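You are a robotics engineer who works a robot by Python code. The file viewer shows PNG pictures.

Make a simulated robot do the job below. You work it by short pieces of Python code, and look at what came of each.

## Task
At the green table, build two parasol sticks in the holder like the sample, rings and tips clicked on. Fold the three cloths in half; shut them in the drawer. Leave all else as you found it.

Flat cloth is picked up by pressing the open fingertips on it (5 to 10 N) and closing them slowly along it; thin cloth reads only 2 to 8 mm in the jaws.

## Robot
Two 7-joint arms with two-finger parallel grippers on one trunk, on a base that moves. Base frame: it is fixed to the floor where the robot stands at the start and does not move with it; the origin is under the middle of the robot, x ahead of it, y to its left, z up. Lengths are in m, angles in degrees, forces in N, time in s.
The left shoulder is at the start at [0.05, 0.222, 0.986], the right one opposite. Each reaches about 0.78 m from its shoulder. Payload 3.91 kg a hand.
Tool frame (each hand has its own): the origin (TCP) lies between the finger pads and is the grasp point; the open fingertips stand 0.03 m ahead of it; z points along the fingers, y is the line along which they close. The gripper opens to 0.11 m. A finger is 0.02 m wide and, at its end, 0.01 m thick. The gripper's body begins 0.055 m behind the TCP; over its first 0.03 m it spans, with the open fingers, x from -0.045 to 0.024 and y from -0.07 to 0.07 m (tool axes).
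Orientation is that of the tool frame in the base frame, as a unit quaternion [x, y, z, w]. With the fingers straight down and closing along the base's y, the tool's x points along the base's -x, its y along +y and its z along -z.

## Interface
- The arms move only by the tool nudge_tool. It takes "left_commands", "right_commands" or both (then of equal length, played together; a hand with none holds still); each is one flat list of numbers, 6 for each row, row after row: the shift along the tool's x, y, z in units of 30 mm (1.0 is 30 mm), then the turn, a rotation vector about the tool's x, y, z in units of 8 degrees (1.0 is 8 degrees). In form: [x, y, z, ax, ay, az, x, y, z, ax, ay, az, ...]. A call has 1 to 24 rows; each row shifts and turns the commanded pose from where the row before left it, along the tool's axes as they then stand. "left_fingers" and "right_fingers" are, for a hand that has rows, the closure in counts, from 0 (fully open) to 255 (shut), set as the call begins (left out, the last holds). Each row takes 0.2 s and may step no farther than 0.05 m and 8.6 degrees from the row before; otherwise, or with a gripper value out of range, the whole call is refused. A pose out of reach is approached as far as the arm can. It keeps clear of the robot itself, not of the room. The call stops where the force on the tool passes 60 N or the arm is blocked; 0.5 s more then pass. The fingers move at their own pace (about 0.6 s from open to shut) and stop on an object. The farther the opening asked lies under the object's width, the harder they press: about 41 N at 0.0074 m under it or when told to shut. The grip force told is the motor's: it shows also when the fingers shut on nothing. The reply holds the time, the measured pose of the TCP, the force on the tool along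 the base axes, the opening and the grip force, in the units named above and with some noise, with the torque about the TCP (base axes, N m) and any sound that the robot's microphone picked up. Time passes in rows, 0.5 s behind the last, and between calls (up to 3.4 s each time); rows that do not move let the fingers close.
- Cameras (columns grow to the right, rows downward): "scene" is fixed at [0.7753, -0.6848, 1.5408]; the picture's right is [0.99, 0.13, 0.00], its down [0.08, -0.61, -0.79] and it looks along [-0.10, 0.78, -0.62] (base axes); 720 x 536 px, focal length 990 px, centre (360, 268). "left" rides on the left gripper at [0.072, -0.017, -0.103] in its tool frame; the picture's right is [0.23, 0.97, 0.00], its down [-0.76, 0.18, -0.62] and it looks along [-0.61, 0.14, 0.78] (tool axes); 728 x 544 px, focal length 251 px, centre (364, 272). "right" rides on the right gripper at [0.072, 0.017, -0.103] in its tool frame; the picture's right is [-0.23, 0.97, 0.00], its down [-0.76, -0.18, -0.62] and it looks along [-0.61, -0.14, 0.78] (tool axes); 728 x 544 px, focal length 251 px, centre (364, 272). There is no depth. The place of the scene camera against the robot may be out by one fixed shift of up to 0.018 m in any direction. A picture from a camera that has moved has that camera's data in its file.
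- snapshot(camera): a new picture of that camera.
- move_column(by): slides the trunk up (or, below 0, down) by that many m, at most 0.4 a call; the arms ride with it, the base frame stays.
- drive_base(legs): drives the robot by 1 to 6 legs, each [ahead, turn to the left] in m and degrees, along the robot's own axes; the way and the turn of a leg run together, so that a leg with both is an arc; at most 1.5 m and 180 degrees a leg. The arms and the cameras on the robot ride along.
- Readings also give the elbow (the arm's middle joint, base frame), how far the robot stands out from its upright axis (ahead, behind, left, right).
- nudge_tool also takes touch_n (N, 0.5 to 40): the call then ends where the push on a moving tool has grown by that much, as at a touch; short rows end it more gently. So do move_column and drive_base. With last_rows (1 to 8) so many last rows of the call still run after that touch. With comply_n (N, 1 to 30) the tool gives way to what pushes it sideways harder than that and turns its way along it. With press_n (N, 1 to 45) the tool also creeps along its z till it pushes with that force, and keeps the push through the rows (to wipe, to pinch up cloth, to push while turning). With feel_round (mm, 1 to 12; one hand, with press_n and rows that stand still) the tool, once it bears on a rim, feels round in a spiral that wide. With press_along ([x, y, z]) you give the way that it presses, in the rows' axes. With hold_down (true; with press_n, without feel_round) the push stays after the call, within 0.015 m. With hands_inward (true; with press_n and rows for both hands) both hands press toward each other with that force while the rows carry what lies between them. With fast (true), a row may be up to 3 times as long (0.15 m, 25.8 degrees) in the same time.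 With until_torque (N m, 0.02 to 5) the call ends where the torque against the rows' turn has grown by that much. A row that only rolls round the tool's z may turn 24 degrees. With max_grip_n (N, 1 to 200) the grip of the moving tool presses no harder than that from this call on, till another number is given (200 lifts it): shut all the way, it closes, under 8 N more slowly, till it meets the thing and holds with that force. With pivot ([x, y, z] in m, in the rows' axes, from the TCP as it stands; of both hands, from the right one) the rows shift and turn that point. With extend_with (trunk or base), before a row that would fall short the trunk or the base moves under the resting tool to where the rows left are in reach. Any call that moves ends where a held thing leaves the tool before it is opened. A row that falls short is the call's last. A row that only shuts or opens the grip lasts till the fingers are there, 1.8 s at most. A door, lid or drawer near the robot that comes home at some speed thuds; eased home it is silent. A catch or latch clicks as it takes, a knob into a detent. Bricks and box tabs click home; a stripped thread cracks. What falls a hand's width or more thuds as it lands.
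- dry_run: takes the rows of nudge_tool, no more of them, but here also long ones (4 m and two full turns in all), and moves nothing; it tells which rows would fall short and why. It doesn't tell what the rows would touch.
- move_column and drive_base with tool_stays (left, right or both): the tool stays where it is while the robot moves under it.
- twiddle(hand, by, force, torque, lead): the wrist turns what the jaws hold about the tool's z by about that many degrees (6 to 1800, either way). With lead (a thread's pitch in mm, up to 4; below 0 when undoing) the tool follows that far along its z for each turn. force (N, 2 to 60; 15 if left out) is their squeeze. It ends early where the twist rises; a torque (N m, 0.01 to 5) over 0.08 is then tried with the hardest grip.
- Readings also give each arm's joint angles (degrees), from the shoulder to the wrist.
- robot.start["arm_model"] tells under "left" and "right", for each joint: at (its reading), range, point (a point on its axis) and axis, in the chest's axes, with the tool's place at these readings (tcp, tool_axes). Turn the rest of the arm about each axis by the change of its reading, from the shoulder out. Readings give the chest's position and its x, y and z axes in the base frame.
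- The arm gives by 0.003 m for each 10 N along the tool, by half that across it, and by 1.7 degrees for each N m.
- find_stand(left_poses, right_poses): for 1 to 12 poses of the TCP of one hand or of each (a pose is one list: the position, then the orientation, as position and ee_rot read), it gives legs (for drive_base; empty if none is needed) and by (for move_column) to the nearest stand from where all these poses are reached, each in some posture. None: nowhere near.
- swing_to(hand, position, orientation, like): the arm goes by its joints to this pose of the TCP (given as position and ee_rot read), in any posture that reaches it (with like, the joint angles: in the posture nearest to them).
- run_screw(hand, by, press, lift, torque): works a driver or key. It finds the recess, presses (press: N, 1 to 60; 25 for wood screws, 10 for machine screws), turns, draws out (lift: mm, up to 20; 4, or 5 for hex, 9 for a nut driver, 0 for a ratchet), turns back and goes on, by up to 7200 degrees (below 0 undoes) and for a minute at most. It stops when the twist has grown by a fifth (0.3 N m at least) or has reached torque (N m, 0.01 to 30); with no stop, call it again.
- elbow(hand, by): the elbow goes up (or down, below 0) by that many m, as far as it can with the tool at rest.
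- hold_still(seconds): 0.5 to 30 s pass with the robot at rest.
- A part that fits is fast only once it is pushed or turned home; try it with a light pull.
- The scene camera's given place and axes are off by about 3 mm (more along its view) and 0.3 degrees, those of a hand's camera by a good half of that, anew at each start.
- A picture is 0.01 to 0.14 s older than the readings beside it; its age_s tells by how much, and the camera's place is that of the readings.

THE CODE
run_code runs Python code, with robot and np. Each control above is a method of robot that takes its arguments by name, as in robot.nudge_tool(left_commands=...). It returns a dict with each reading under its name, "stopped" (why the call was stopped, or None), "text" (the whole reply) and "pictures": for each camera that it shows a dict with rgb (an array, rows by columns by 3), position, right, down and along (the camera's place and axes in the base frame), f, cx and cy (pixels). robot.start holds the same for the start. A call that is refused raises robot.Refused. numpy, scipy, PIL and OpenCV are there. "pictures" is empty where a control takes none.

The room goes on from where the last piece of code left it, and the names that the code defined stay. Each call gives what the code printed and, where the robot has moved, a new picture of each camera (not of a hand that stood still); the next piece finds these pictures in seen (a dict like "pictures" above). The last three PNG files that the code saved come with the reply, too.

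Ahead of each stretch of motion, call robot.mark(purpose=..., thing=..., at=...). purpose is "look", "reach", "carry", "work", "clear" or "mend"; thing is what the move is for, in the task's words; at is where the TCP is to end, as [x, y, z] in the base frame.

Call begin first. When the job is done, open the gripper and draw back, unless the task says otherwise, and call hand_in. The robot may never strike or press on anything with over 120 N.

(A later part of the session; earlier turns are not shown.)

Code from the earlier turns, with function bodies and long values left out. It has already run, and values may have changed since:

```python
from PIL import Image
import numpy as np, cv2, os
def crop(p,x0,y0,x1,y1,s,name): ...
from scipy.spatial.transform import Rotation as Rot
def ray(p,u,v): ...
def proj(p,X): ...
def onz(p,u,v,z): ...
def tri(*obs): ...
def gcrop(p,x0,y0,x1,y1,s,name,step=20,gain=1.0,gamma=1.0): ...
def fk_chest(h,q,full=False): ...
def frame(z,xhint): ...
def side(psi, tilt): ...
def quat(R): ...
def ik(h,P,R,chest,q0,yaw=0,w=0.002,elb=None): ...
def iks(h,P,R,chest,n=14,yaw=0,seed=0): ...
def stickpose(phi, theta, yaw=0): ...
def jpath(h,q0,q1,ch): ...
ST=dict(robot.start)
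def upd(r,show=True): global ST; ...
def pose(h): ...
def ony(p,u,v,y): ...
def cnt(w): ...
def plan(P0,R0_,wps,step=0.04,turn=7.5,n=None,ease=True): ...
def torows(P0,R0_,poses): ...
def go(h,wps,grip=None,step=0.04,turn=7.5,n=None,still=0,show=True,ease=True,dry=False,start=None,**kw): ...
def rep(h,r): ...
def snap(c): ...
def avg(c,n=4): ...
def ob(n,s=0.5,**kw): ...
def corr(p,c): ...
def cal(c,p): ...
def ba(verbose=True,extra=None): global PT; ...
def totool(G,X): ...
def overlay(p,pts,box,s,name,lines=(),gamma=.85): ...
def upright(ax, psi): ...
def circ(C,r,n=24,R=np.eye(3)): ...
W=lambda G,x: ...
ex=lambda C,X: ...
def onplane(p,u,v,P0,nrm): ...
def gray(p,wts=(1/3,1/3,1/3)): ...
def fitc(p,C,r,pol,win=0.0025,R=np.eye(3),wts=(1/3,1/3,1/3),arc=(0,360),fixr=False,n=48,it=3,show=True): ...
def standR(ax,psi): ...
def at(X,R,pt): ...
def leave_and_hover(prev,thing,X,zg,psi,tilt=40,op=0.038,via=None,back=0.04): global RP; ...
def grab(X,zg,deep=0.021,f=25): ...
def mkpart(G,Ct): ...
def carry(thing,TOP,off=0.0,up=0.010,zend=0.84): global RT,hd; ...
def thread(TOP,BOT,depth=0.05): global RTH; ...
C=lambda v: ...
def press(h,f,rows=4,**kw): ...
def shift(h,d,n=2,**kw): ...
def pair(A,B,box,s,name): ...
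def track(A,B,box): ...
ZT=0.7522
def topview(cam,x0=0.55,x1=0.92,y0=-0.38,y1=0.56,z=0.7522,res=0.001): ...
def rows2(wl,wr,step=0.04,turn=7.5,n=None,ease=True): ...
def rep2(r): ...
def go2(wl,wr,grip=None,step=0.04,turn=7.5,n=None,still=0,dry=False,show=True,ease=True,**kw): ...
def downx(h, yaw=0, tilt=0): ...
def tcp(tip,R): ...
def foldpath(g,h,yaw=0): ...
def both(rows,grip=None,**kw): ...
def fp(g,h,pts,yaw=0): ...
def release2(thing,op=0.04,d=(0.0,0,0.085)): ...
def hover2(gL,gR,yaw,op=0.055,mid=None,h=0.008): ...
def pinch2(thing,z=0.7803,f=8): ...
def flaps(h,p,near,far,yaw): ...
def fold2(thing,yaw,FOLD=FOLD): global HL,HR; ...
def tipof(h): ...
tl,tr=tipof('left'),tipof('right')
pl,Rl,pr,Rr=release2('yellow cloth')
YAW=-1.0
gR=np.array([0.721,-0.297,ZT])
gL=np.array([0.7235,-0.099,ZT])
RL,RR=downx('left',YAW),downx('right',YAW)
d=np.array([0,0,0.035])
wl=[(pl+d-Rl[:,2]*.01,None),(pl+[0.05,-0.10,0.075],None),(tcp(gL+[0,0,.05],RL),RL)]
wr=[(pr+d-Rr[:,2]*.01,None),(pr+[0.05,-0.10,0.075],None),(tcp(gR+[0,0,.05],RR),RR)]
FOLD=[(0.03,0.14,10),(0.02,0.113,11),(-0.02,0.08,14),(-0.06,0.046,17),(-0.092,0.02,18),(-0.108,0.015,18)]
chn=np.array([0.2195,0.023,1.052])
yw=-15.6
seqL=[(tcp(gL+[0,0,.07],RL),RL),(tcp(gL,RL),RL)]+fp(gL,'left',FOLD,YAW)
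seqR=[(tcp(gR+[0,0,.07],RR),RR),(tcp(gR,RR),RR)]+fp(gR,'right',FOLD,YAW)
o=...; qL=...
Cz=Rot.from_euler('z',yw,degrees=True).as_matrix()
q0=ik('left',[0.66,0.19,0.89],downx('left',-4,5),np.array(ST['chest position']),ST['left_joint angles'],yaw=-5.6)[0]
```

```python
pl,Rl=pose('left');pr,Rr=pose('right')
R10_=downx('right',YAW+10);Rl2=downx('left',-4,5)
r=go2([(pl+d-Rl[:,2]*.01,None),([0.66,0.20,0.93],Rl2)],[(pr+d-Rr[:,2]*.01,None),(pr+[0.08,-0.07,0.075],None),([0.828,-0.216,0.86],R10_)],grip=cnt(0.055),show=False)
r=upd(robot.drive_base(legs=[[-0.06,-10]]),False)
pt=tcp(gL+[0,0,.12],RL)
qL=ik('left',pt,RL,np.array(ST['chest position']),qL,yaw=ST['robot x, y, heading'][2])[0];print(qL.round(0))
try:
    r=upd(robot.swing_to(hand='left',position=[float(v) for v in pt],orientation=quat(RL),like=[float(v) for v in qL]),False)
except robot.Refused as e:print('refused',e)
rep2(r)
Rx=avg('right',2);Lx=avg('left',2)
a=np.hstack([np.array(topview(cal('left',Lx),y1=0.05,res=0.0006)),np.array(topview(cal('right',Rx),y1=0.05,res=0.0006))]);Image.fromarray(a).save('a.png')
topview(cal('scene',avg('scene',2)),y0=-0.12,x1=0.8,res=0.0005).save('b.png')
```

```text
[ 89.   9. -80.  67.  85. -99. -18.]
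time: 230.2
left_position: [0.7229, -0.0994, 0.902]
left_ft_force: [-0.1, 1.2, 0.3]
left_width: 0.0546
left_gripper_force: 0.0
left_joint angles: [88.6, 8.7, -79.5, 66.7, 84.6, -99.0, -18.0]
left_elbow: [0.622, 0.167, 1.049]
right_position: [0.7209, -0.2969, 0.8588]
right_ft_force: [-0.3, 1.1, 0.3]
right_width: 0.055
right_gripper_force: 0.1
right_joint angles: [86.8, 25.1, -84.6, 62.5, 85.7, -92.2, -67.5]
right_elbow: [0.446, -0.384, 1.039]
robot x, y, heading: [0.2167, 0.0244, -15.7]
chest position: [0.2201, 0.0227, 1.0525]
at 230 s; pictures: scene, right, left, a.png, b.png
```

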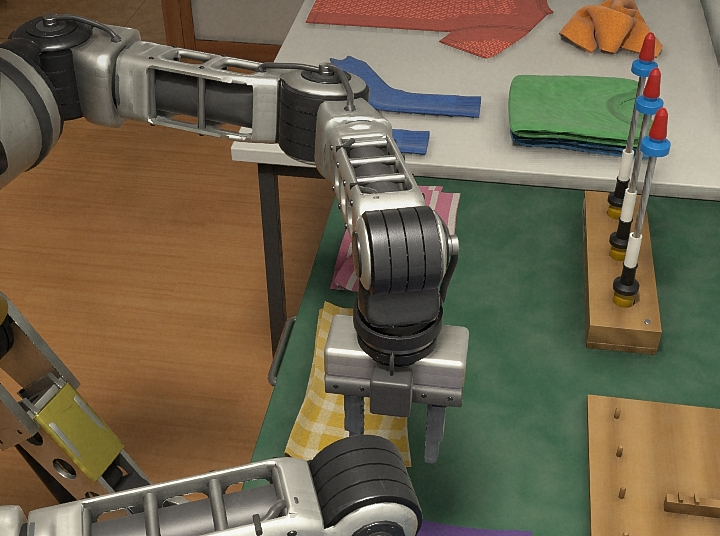

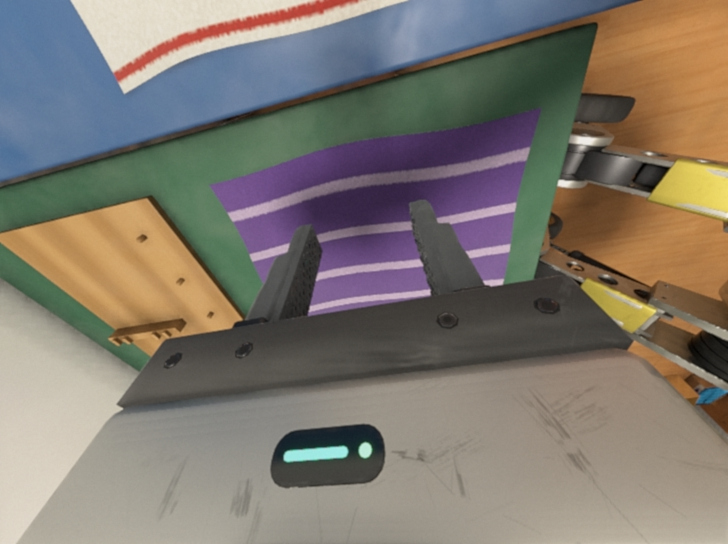

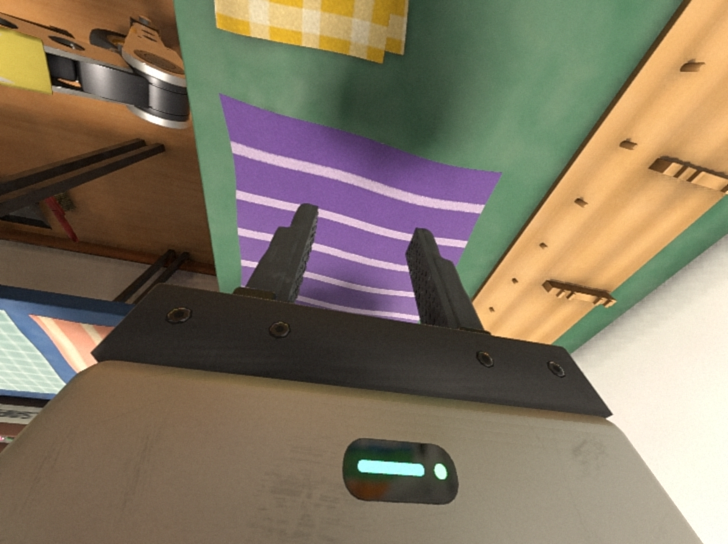

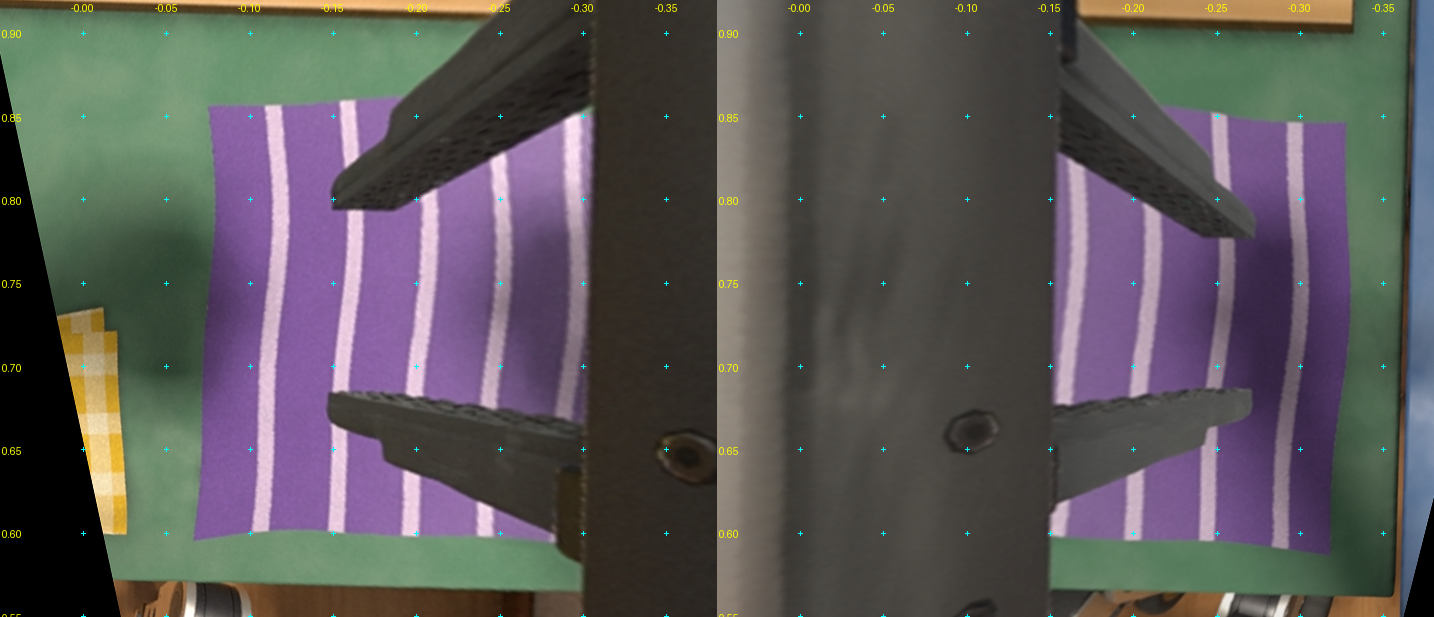

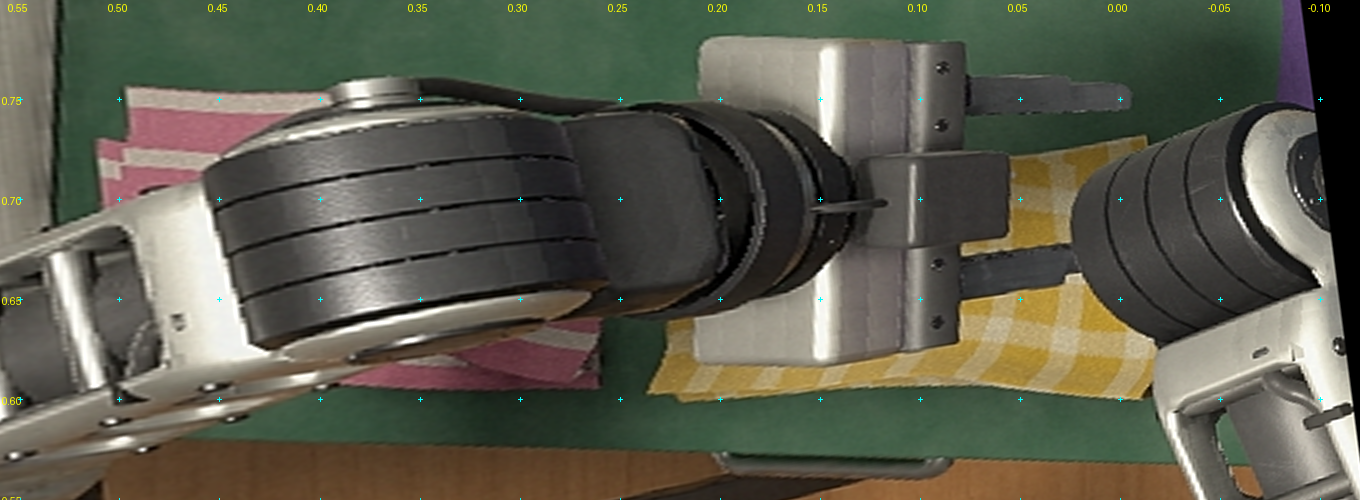

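```python
YAW=-2.0
gR=np.array([0.718,-0.304,ZT]);gL=np.array([0.7255,-0.098,ZT])
RL,RR=downx('left',YAW),downx('right',YAW)
go2([(tcp(gL+[0,0,.008],RL),RL)],[(tcp(gR+[0,0,.008],RR),RR)],show=False)
r=pinch2('purple cloth')
Rx=avg('right',1);Lx=avg('left',1)
gcrop(Rx,150,110,620,300,3,'a.png');gcrop(Lx,100,80,600,300,3,'b.png')
```

```text
time: 232.8
left_position: [0.7256, -0.0978, 0.7808]
left_ft_force: [-1.5, 2.0, 9.4]
left_mean force: [-1.77, 1.32, 5.17]
left_width: 0.0546
left_gripper_force: 0.1
left_joint angles: [76.6, 8.4, -83.9, 64.0, 76.3, -87.9, -20.7]
left_elbow: [0.614, 0.167, 0.986]
right_position: [0.7183, -0.3042, 0.7813]
right_ft_force: [1.7, 0.7, 7.1]
right_mean force: [1.76, 0.87, 4.68]
right_width: 0.055
right_gripper_force: 0.0
right_joint angles: [78.8, 24.9, -85.6, 60.1, 81.5, -84.5, -68.5]
right_elbow: [0.442, -0.382, 1.0]
robot x, y, heading: [0.2167, 0.0244, -15.7]
chest position: [0.2194, 0.0231, 1.053]
time: 237.4
left_position: [0.7243, -0.0989, 0.7809]
left_ft_force: [-3.5, 0.2, 8.5]
left_mean force: [-3.44, 0.11, 8.45]
left_width: 0.0023
left_gripper_force: 14.4
left_joint angles: [76.3, 8.7, -83.7, 64.8, 76.0, -87.5, -20.7]
left_elbow: [0.614, 0.169, 0.985]
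right_position: [0.7177, -0.3028, 0.7813]
right_ft_force: [-2.2, 2.5, 8.0]
right_mean force: [-2.19, 2.45, 7.91]
right_width: 0.0027
right_gripper_force: 20.9
right_joint angles: [78.6, 24.9, -85.3, 60.6, 81.2, -84.5, -68.3]
right_elbow: [0.442, -0.382, 1.0]
robot x, y, heading: [0.2167, 0.0243, -15.7]
chest position: [0.219, 0.0232, 1.0528]
at 237 s; pictures: scene, right, left, a.png, b.png
```

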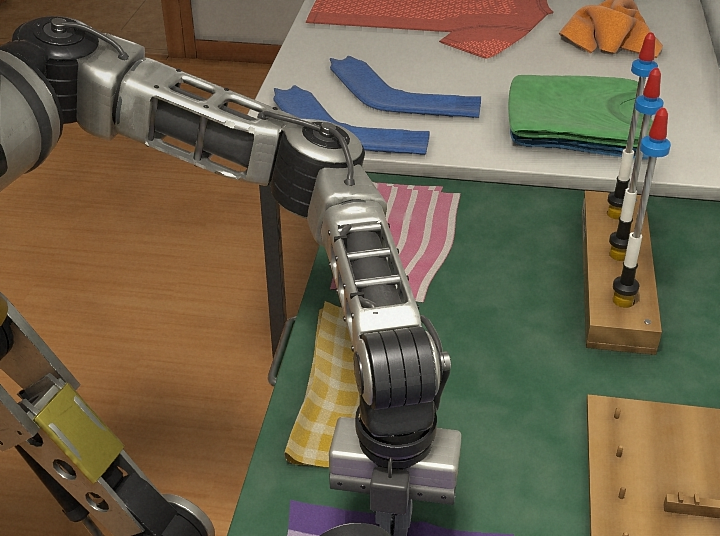

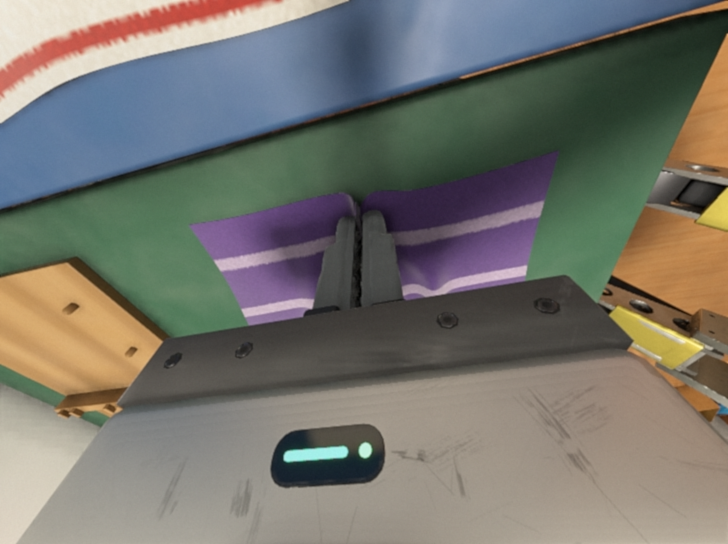

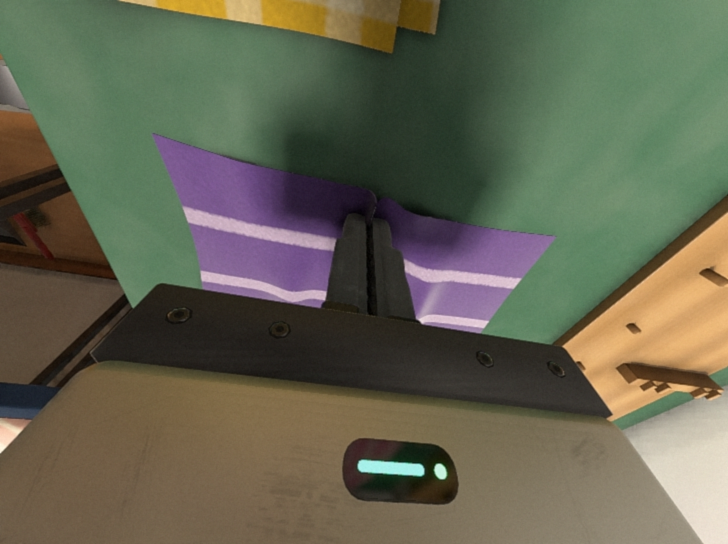

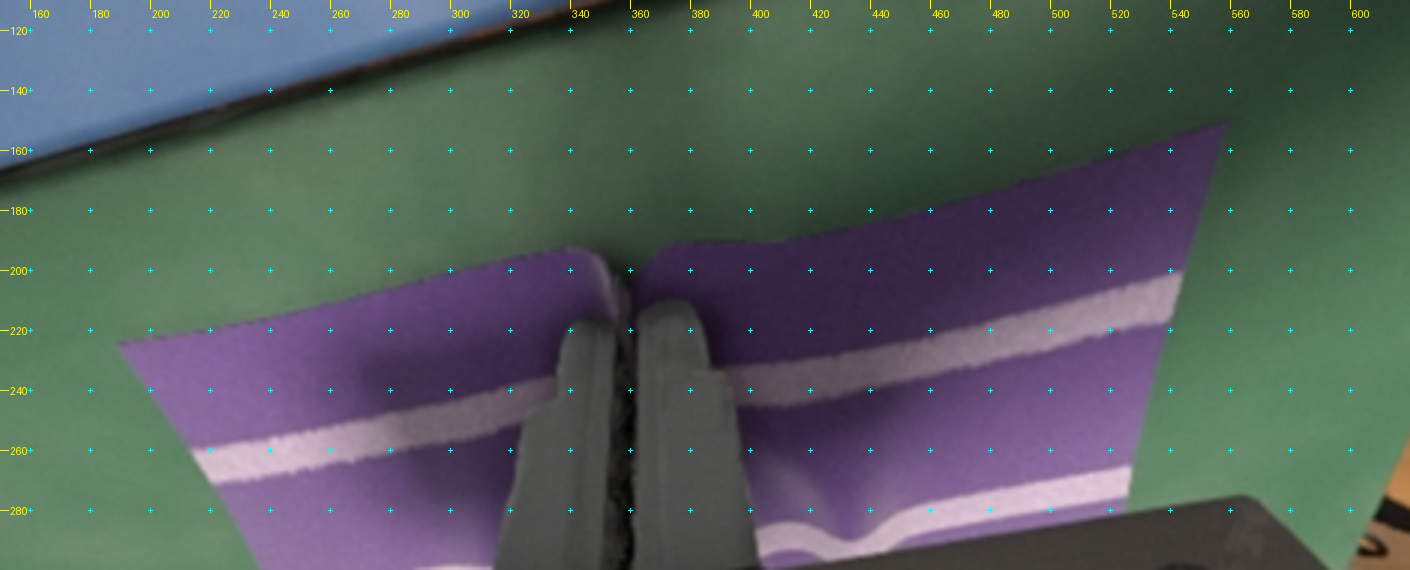

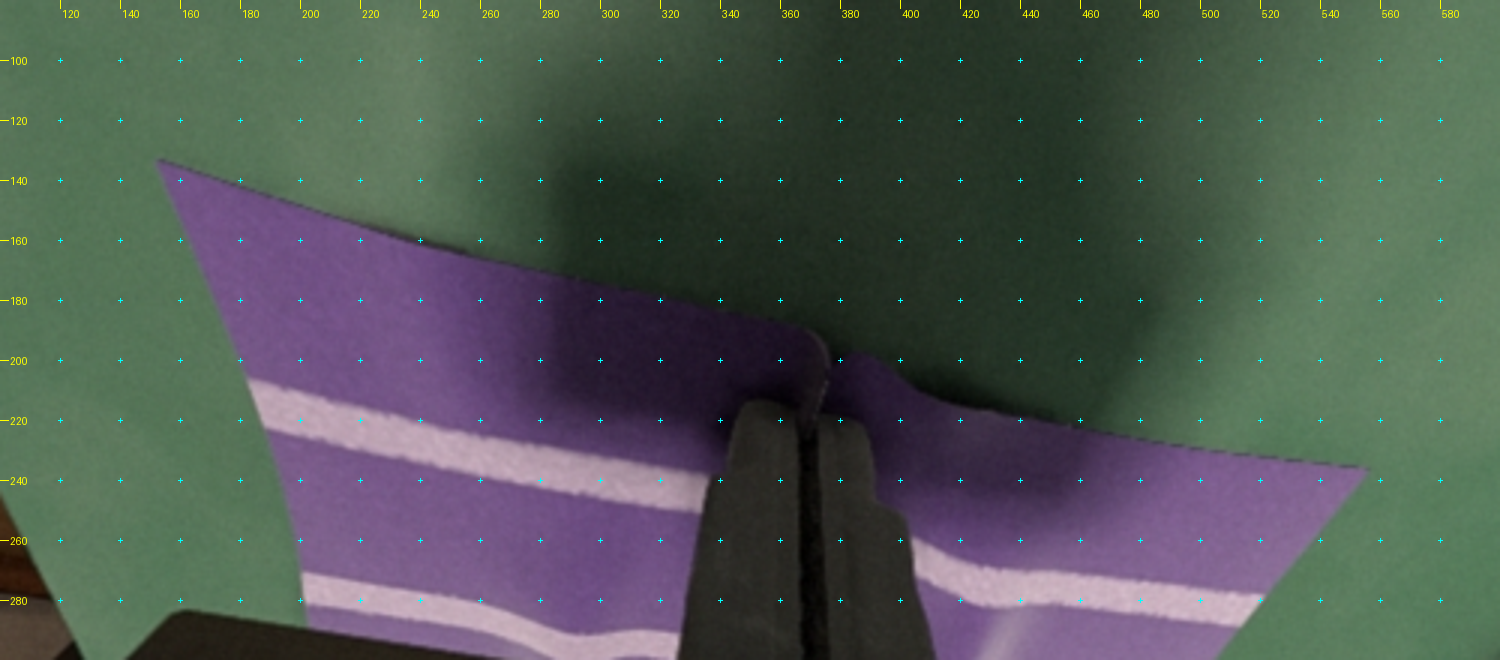

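```python
flaps('right',Rx,(559,151),(189,224),YAW);flaps('left',Lx,(152,133),(556,236),YAW)
FOLD=[(0.045,0.138,10),(0.033,0.113,11),(-0.008,0.08,14),(-0.05,0.046,17),(-0.082,0.02,18),(-0.10,0.015,18)]
o=go2(fp(gL,'left',FOLD,YAW),fp(gR,'right',FOLD,YAW),dry=True,n=24)
if 'every row' in o['text']:
    r=fold2('purple cloth',YAW,FOLD)
    Rx=avg('right',1);Lx=avg('left',1)
    gcrop(Rx,200,130,460,320,4,'a.png',gamma=.7);gcrop(Lx,300,130,560,320,4,'b.png',gamma=.7)
```

```text
right near -0.1018 -0.0203
right far 0.0993 -0.0259
left near -0.1049 0.0276
left far 0.1138 0.0225
24 rows every row is in reach
time: 239.8
left_position: [0.7663, -0.0995, 0.9149]
left_ft_force: [-0.1, -0.5, -0.1]
left_width: 0.002
left_gripper_force: 20.8
left_joint angles: [89.4, 7.8, -78.7, 63.1, 75.3, -96.2, -22.5]
left_elbow: [0.621, 0.162, 1.056]
right_position: [0.7591, -0.3053, 0.9154]
right_ft_force: [0.7, 2.2, -0.7]
right_width: 0.0027
right_gripper_force: 21.1
right_joint angles: [90.6, 23.2, -80.3, 58.0, 81.9, -89.8, -69.6]
right_elbow: [0.452, -0.377, 1.061]
robot x, y, heading: [0.2168, 0.0243, -15.7]
chest position: [0.2202, 0.0229, 1.0547]
time: 244.1
left_position: [0.6155, -0.0951, 0.7954]
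left_ft_force: [-0.5, 0.1, -0.5]
left_width: 0.002
left_gripper_force: 20.4
left_joint angles: [77.1, 12.5, -91.4, 102.3, 59.4, -93.3, 13.5]
left_elbow: [0.617, 0.188, 0.988]
right_position: [0.6092, -0.2994, 0.7944]
right_ft_force: [1.8, 2.3, 1.1]
right_width: 0.0027
right_gripper_force: 20.4
right_joint angles: [73.5, 53.6, -85.1, 111.4, 64.6, -73.1, -43.4]
right_elbow: [0.324, -0.474, 1.001]
robot x, y, heading: [0.2168, 0.0243, -15.7]
chest position: [0.2203, 0.0227, 1.0541]
at 244 s; pictures: scene, right, left, a.png, b.png
```

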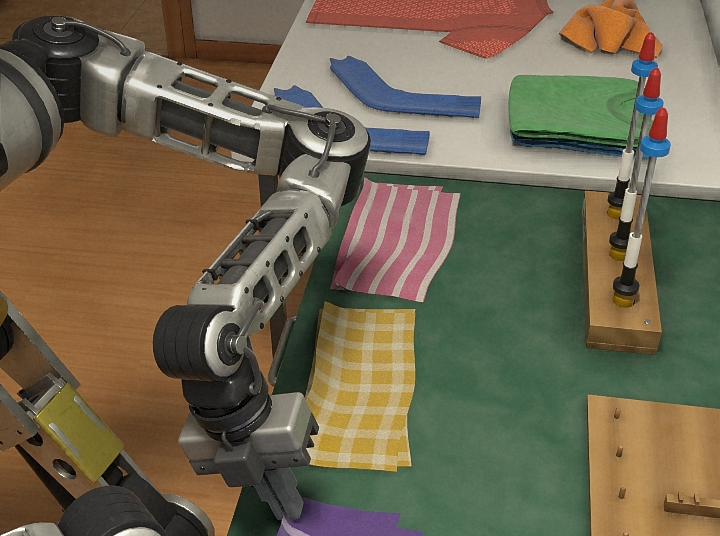

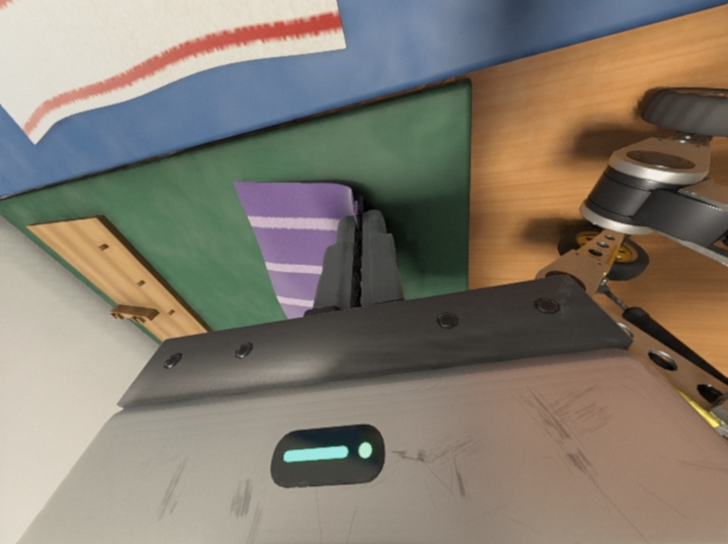

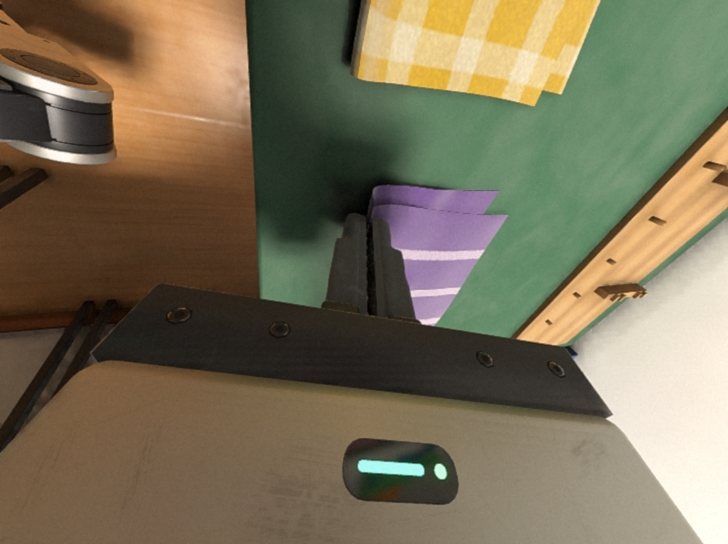

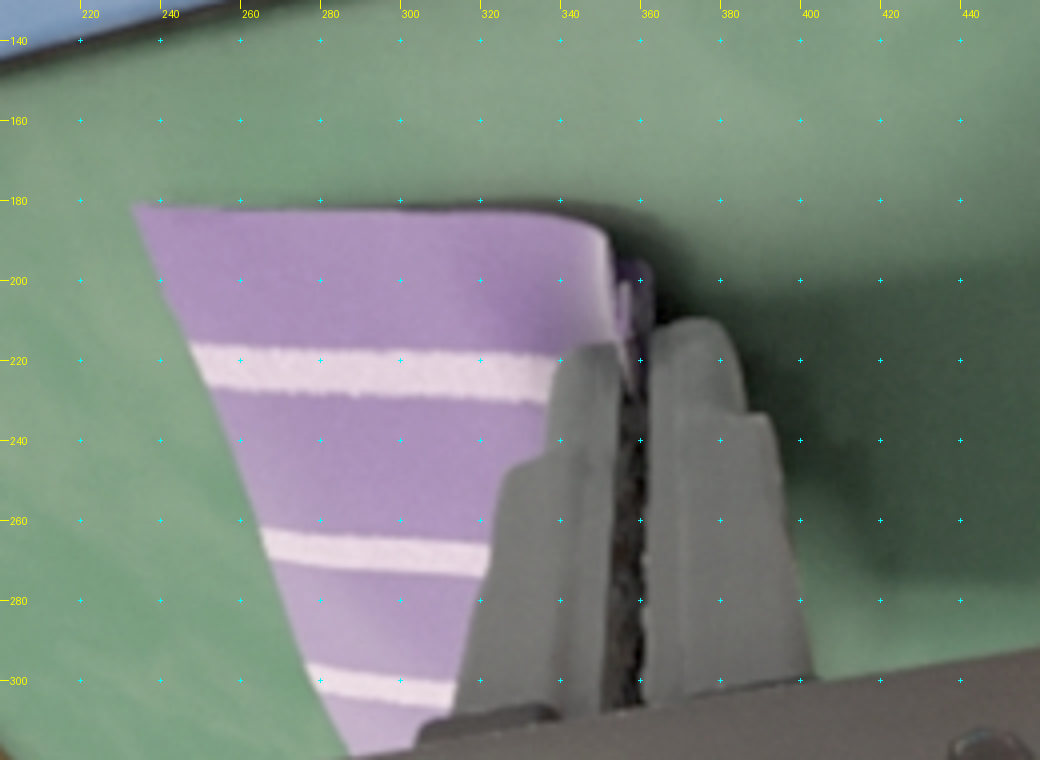

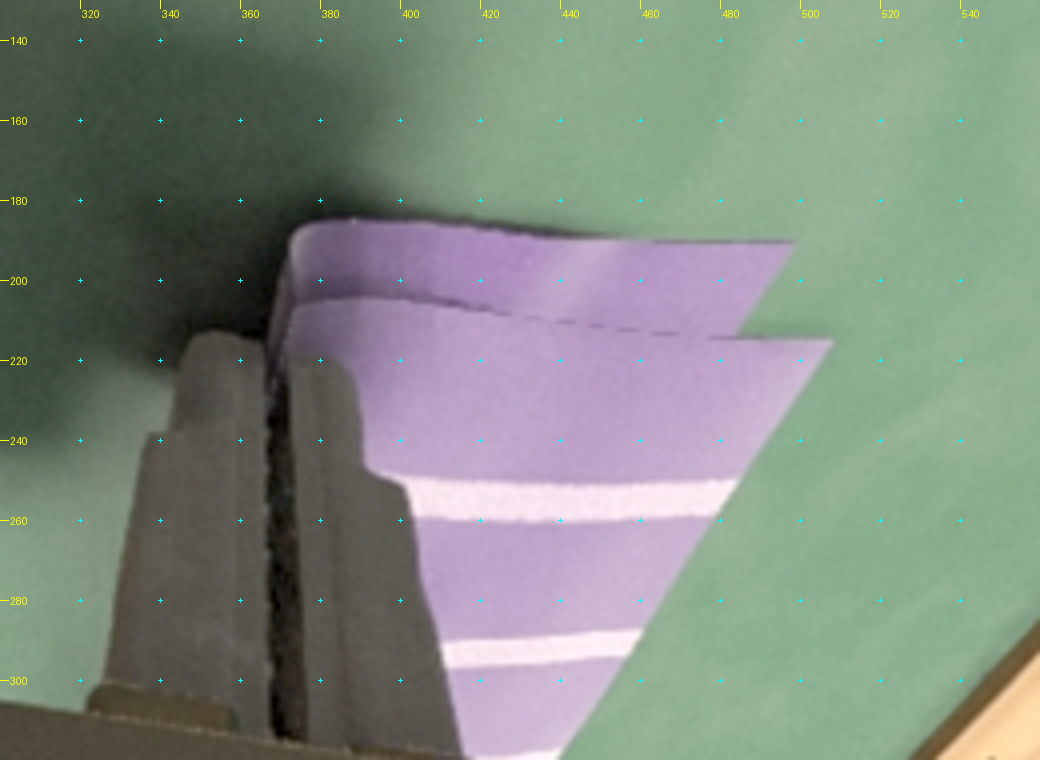

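```python
import inspect
print({k:v for k,v in ST.items() if k not in ('text','pictures')})
from PIL import Image
S=avg('scene',4)
Image.fromarray(S['rgb'].astype(np.uint8)).resize((1440,1072),Image.LANCZOS).save('s.png')
```

```text
{'stopped': None, 'time': 244.1, 'left_position': [0.6155, -0.0951, 0.7954], 'left_ee_rot': [0.712, 0.685, 0.11, 0.11], 'left_ft_force': [-0.5, 0.1, -0.5], 'left_torque': [0.07, -0.01, 0.1], 'left_width': 0.002, 'left_gripper_force': 20.4, 'left_joint angles': [77.1, 12.5, -91.4, 102.3, 59.4, -93.3, 13.5], 'left_elbow': [0.617, 0.188, 0.988], 'right_position': [0.6092, -0.2994, 0.7944], 'right_ee_rot': [-0.686, 0.711, -0.114, 0.108], 'right_ft_force': [1.8, 2.3, 1.1], 'right_torque': [-0.31, 0.16, -0.22], 'right_width': 0.0027, 'right_gripper_force': 20.4, 'right_joint angles': [73.5, 53.6, -85.1, 111.4, 64.6, -73.1, -43.4], 'right_elbow': [0.324, -0.474, 1.001], 'trunk travel left (down, up)': [-0.296, 0.187], 'robot x, y, heading': [0.2168, 0.0243, -15.7], 'stands out': [0.5, 0.29, 0.31, 0.51], 'chest position': [0.2203, 0.0227, 1.0541], 'chest axes': [[0.9623, -0.2719, -0.0001], [0.2719, 0.9623, 0.0], [0.0001, 0.0, 1.0]], 'arm_model': {'left': {'at': [-40.44, 125.46, 25.92, 98.38, 114.87, -68.11, 23.48], 'range': [[-66.0, 170.0], [-23.0, 147.0], [-147.0, 147.0], [2.0, 144.0], [-164.0, 164.0], [-115.0, 115.0], [-172.0, 172.0]], 'point': [[0.05, 0.1578, 0.0], [0.05, 0.2222, 0.0], [0.0836, 0.295, 0.0394], [0.1803, 0.4596, 0.1252], [0.2688, 0.4409, 0.0986], [0.4355, 0.3685, 0.0255], [0.4354, 0.3686, -0.0295]], 'axis': [[0.0, -1.0, 0.0], [0.7611, 0.0, -0.6486], [-0.3763, -0.8145, -0.4415], [-0.1424, 0.5217, -0.8411], [-0.8509, 0.3697, 0.3733], [-0.3989, -0.917, -0.0013], [0.0001, -0.0014, 1.0]], 'slides': [False, False, False, False, False, False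, False], 'tcp': [0.4354, 0.3688, -0.1645], 'tool_axes': [[-1.0, 0.0005, 0.0001], [0.0005, 1.0, 0.0014], [-0.0001, 0.0014, -1.0]]}, 'right': {'at': [97.04, 18.02, -80.91, 97.17, -81.82, 100.24, -99.55], 'range': [[-66.0, 170.0], [-23.0, 147.0], [-147.0, 147.0], [2.0, 144.0], [-164.0, 164.0], [-115.0, 115.0], [-172.0, 172.0]], 'point': [[0.05, -0.1578, 0.0], [0.05, -0.2222, 0.0], [0.1343, -0.2499, 0.0104], [0.3365, -0.2955, 0.0386], [0.3711, -0.2099, 0.0578], [0.4031, -0.0199, 0.0927], [0.4031, -0.0198, 0.0377]], 'axis': [[0.0, -1.0, 0.0], [0.1226, 0.0, -0.9925], [0.9438, -0.3093, 0.1166], [-0.1696, -0.1502, 0.974], [0.1637, 0.9703, 0.1781], [-0.9861, 0.1664, 0.0001], [-0.0001, 0.0004, -1.0]], 'slides': [False, False, False, False, False, False, False], 'tcp': [0.4031, -0.0198, -0.0973], 'tool_axes': [[-1.0, 0.0005, 0.0001], [0.0005, 1.0, 0.0004], [-0.0001, 0.0004, -1.0]]}}, "right joints allow a turn about the tool's z of": [260.0, -130.0], 'left_mean force': [-3.44, 0.11, 8.45], 'right_mean force': [-2.19, 2.45, 7.91], 'stopped in row 10 (right hand)': "the force on the tool changed by as much as was asked; the commanded pose now lies on the row's line, as far along as the tool got", 'stopped in row 5 (right hand)': "the force on the tool changed by as much as was asked; the commanded pose now lies on the row's line, as far along as the tool got", 'stopped in row 13 (right hand)': "the force on the tool changed by as much as was asked; the commanded pose now lies on the row's line, as far along as the tool got", 'heard': 'snap', 'stopped in row 7 (right hand)': "the force on the tool changed by as much as was asked; the commanded pose now lies on the row's line, as far along as the tool got", 'stopped in row 9 (right hand)': "the force on the tool changed by as much as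 was asked; the commanded pose now lies on the row's line, as far along as the tool got", 'stopped in row 8 (right hand)': "the force on the tool changed by as much as was asked; the commanded pose now lies on the row's line, as far along as the tool got", "left joints allow a turn about the tool's z of": [190.0, -180.0]}
at 244 s; pictures: s.png
```

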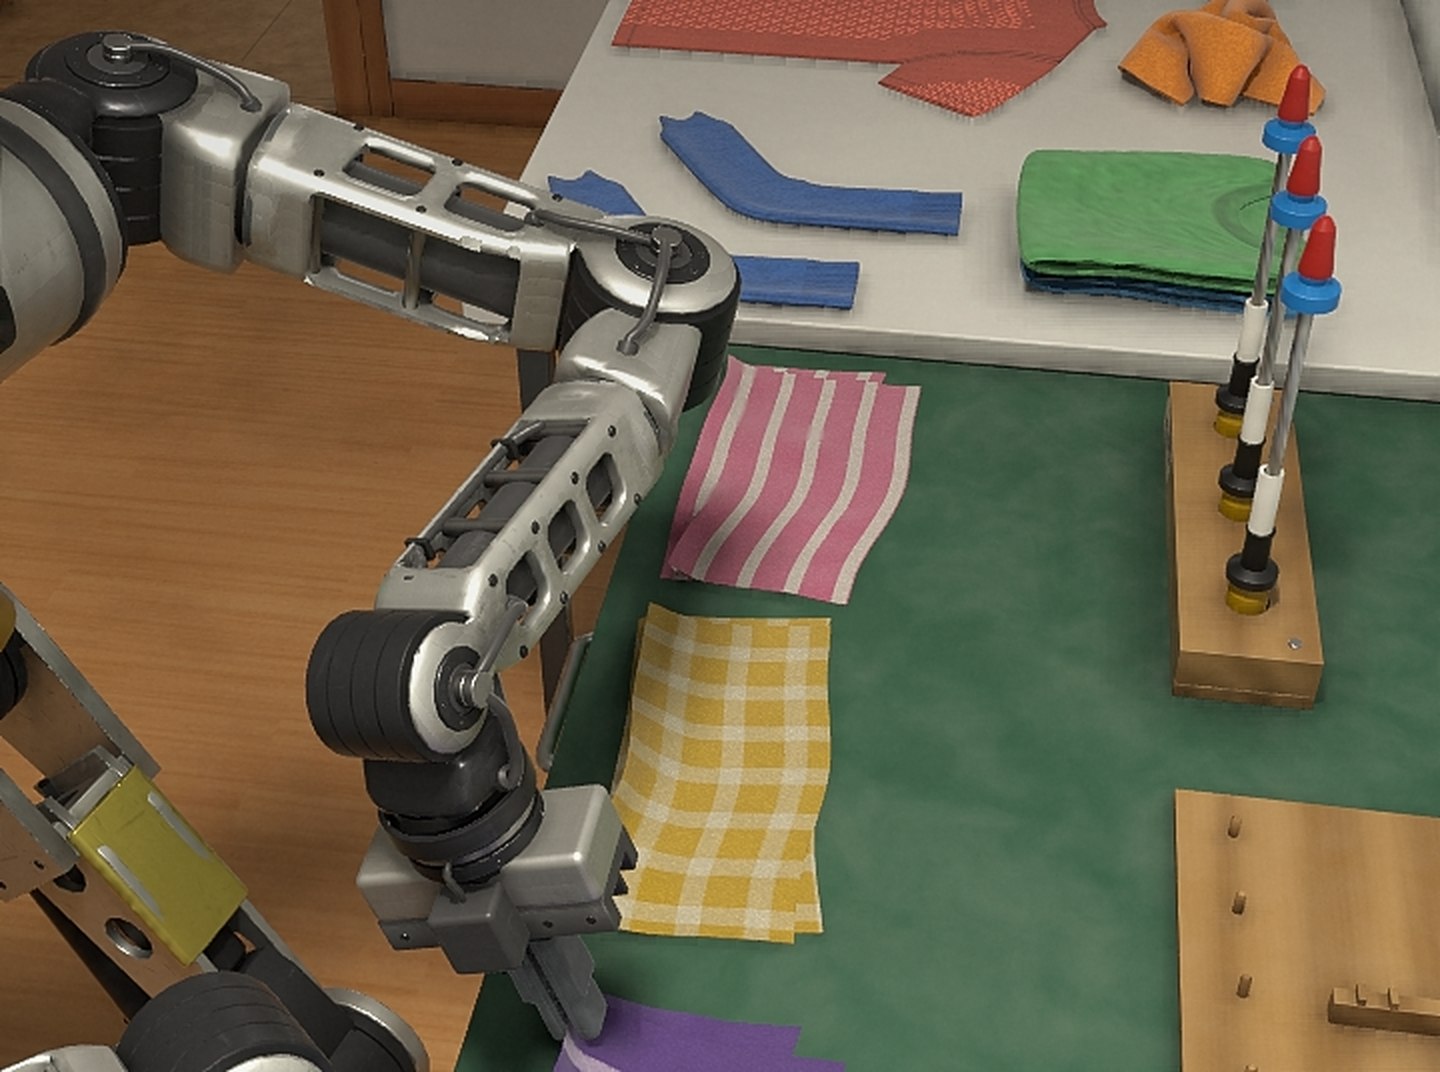

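```python
L=avg('left',3);Rr_=avg('right',3)
Image.fromarray(np.hstack([L['rgb'],Rr_['rgb']])).save('h.png')
```

```text
at 244 s; pictures: h.png
```

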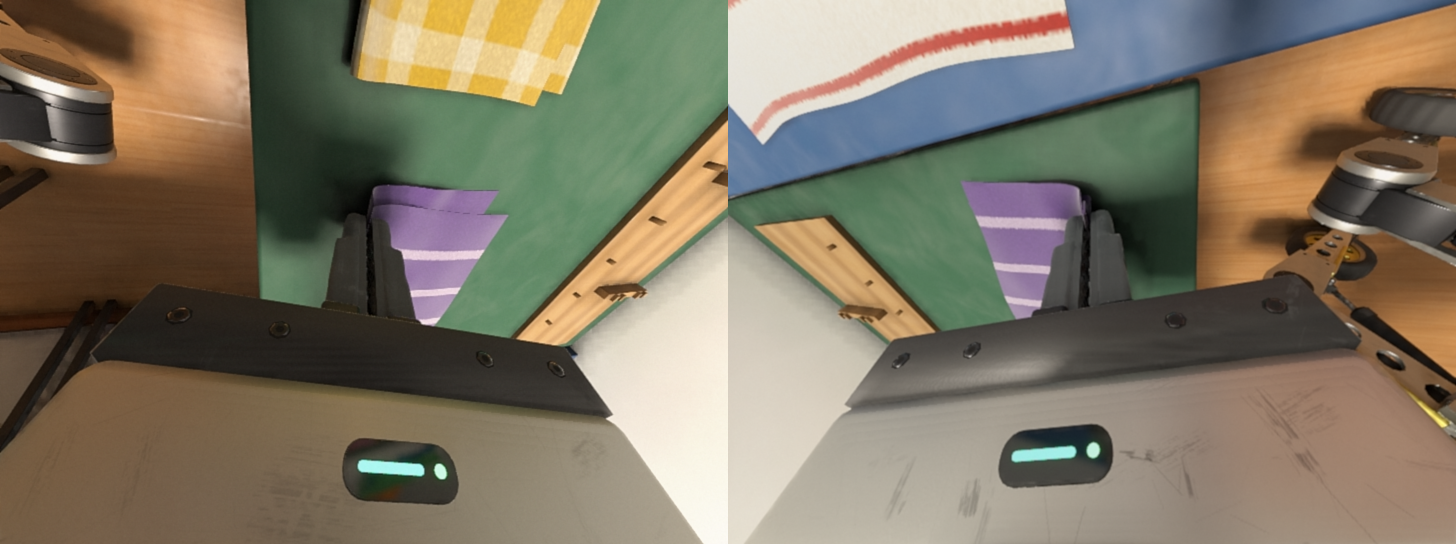

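```python
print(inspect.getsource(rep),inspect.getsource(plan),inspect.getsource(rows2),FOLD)
qL=np.array(ST['left_joint angles']);qR=np.array(ST['right_joint angles'])
np.set_printoptions(precision=3,suppress=True,linewidth=160)
for ch,yaw in [((0.157,0.04,1.054),-15.7),((0.150,0.033,1.054),-3)]:
    print('chest',ch,yaw);q=qL.copy()
    for P,t in [((0.55,-0.085,0.87),18),((0.51,0.05,0.84),30),((0.49,0.2,0.76),50),((0.51,0.235,0.71),58),((0.542,0.235,0.688),58),((0.46,0.237,0.688),58),((0.38,0.239,0.688),58),((0.30,0.241,0.688),58),((0.27,0.241,0.71),58),((0.32,0.2,0.82),35),((0.5,0.02,0.85),10),((0.615,-0.1,0.781),0)]:
        q,e,a,el=ik('left',P,downx('left',-1.5,t),np.array(ch),q,yaw)
        print(P,t,np.round(q),round(e,4),round(a,1),el)
```

```text
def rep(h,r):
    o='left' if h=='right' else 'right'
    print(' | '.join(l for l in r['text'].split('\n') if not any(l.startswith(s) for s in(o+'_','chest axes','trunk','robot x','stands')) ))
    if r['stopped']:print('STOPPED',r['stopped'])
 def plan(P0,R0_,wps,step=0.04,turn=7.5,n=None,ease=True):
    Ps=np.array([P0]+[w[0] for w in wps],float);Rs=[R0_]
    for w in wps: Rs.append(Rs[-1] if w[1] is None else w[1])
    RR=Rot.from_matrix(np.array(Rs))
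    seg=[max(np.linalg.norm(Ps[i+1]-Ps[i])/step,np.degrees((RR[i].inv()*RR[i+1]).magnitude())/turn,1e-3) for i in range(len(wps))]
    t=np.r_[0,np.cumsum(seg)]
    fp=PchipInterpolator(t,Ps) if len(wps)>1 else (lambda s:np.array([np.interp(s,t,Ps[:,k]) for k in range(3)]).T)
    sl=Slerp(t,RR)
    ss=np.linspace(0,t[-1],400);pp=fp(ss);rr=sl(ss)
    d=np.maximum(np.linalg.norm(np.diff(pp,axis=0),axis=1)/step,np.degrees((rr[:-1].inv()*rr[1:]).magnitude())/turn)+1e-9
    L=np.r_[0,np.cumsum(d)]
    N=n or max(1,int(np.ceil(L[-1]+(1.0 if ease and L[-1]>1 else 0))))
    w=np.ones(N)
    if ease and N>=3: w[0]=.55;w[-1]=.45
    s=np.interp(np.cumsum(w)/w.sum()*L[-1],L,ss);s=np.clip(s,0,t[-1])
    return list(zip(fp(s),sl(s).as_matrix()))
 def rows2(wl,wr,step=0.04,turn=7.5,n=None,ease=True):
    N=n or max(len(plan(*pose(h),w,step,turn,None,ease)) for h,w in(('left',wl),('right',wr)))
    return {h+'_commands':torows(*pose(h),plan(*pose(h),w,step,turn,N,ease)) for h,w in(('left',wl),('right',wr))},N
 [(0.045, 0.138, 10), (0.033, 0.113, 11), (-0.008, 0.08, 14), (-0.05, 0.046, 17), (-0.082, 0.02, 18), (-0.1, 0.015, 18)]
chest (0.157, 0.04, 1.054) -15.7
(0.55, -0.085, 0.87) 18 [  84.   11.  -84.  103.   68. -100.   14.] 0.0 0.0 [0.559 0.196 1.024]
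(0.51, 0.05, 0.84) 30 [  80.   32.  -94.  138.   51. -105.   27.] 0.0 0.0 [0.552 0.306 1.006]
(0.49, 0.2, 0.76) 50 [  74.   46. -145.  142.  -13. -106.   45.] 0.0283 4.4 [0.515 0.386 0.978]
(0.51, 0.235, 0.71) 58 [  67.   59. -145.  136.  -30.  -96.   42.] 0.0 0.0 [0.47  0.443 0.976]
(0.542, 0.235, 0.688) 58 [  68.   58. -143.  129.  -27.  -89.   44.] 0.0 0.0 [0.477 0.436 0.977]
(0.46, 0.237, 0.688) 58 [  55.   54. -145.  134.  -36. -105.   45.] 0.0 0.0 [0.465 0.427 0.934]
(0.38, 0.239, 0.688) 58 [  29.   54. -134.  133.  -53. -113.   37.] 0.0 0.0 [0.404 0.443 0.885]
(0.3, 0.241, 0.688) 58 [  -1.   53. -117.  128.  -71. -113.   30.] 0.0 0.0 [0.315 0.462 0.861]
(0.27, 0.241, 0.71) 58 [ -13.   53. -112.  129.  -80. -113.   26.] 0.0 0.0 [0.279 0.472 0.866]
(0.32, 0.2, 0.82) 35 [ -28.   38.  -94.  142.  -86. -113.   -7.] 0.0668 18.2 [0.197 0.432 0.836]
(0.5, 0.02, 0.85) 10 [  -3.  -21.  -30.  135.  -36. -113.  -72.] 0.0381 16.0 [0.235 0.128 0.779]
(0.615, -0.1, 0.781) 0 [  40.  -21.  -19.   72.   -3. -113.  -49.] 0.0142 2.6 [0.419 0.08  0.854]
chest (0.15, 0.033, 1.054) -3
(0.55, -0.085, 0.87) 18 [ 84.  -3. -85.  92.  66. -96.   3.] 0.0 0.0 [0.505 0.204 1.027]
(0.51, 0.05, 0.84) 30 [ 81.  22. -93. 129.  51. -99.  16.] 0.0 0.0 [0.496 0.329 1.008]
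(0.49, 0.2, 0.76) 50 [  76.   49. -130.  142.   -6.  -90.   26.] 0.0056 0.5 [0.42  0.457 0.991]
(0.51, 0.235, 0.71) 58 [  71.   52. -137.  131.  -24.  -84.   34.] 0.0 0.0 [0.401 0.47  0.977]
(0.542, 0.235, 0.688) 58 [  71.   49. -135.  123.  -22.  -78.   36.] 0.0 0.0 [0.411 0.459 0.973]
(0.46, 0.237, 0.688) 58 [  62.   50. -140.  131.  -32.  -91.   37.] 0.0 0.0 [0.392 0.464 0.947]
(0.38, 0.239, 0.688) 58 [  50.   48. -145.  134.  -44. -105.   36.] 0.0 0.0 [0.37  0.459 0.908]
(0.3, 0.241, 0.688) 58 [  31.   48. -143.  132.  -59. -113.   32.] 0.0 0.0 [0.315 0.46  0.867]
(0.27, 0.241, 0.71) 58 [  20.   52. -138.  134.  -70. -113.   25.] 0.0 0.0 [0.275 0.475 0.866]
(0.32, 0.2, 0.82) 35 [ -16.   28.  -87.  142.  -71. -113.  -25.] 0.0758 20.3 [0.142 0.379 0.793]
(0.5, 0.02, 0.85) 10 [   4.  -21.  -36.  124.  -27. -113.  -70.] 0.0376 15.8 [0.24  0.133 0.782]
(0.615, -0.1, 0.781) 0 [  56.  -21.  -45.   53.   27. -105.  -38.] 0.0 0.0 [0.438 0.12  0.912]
at 244 s; pictures: none, as the robot has not moved
```

```python
pl,Rl,pr,Rr=release2('purple cloth')
r=go2([(pl+[-0.004,0,0.035],None),(pl+[-0.012,0,0.085],downx('left',-8,18))],[(pr+[-0.004,0,0.035],None),(pr+[-0.012,0,0.085],downx('right',-8,14))],step=0.03)
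L=avg('left',3);Rr_=avg('right',3)
Image.fromarray(np.hstack([L['rgb'],Rr_['rgb']])).save('h.png')
a=topview(cal('left',L),0.53,0.82,-0.38,0.02,res=0.0005);b=topview(cal('right',Rr_),0.53,0.82,-0.38,0.02,res=0.0005)
Image.fromarray(np.hstack([np.array(a),np.array(b)])).save('t.png')
```

```text
time: 245.9
left_position: [0.6036, -0.0956, 0.8805]
left_ft_force: [-0.7, 0.5, 0.3]
left_width: 0.0402
left_gripper_force: 0.1
left_joint angles: [84.8, 12.8, -83.3, 107.4, 68.9, -100.3, 9.4]
left_elbow: [0.624, 0.188, 1.028]
right_position: [0.5974, -0.2988, 0.88]
right_ft_force: [2.0, 2.8, 1.3]
right_width: 0.0406
right_gripper_force: 0.1
right_joint angles: [84.5, 53.5, -81.0, 113.3, 77.8, -86.9, -38.7]
right_elbow: [0.331, -0.476, 1.037]
robot x, y, heading: [0.2167, 0.0243, -15.7]
chest position: [0.2203, 0.0228, 1.0528]
at 246 s; pictures: scene, right, left, h.png, t.png
```

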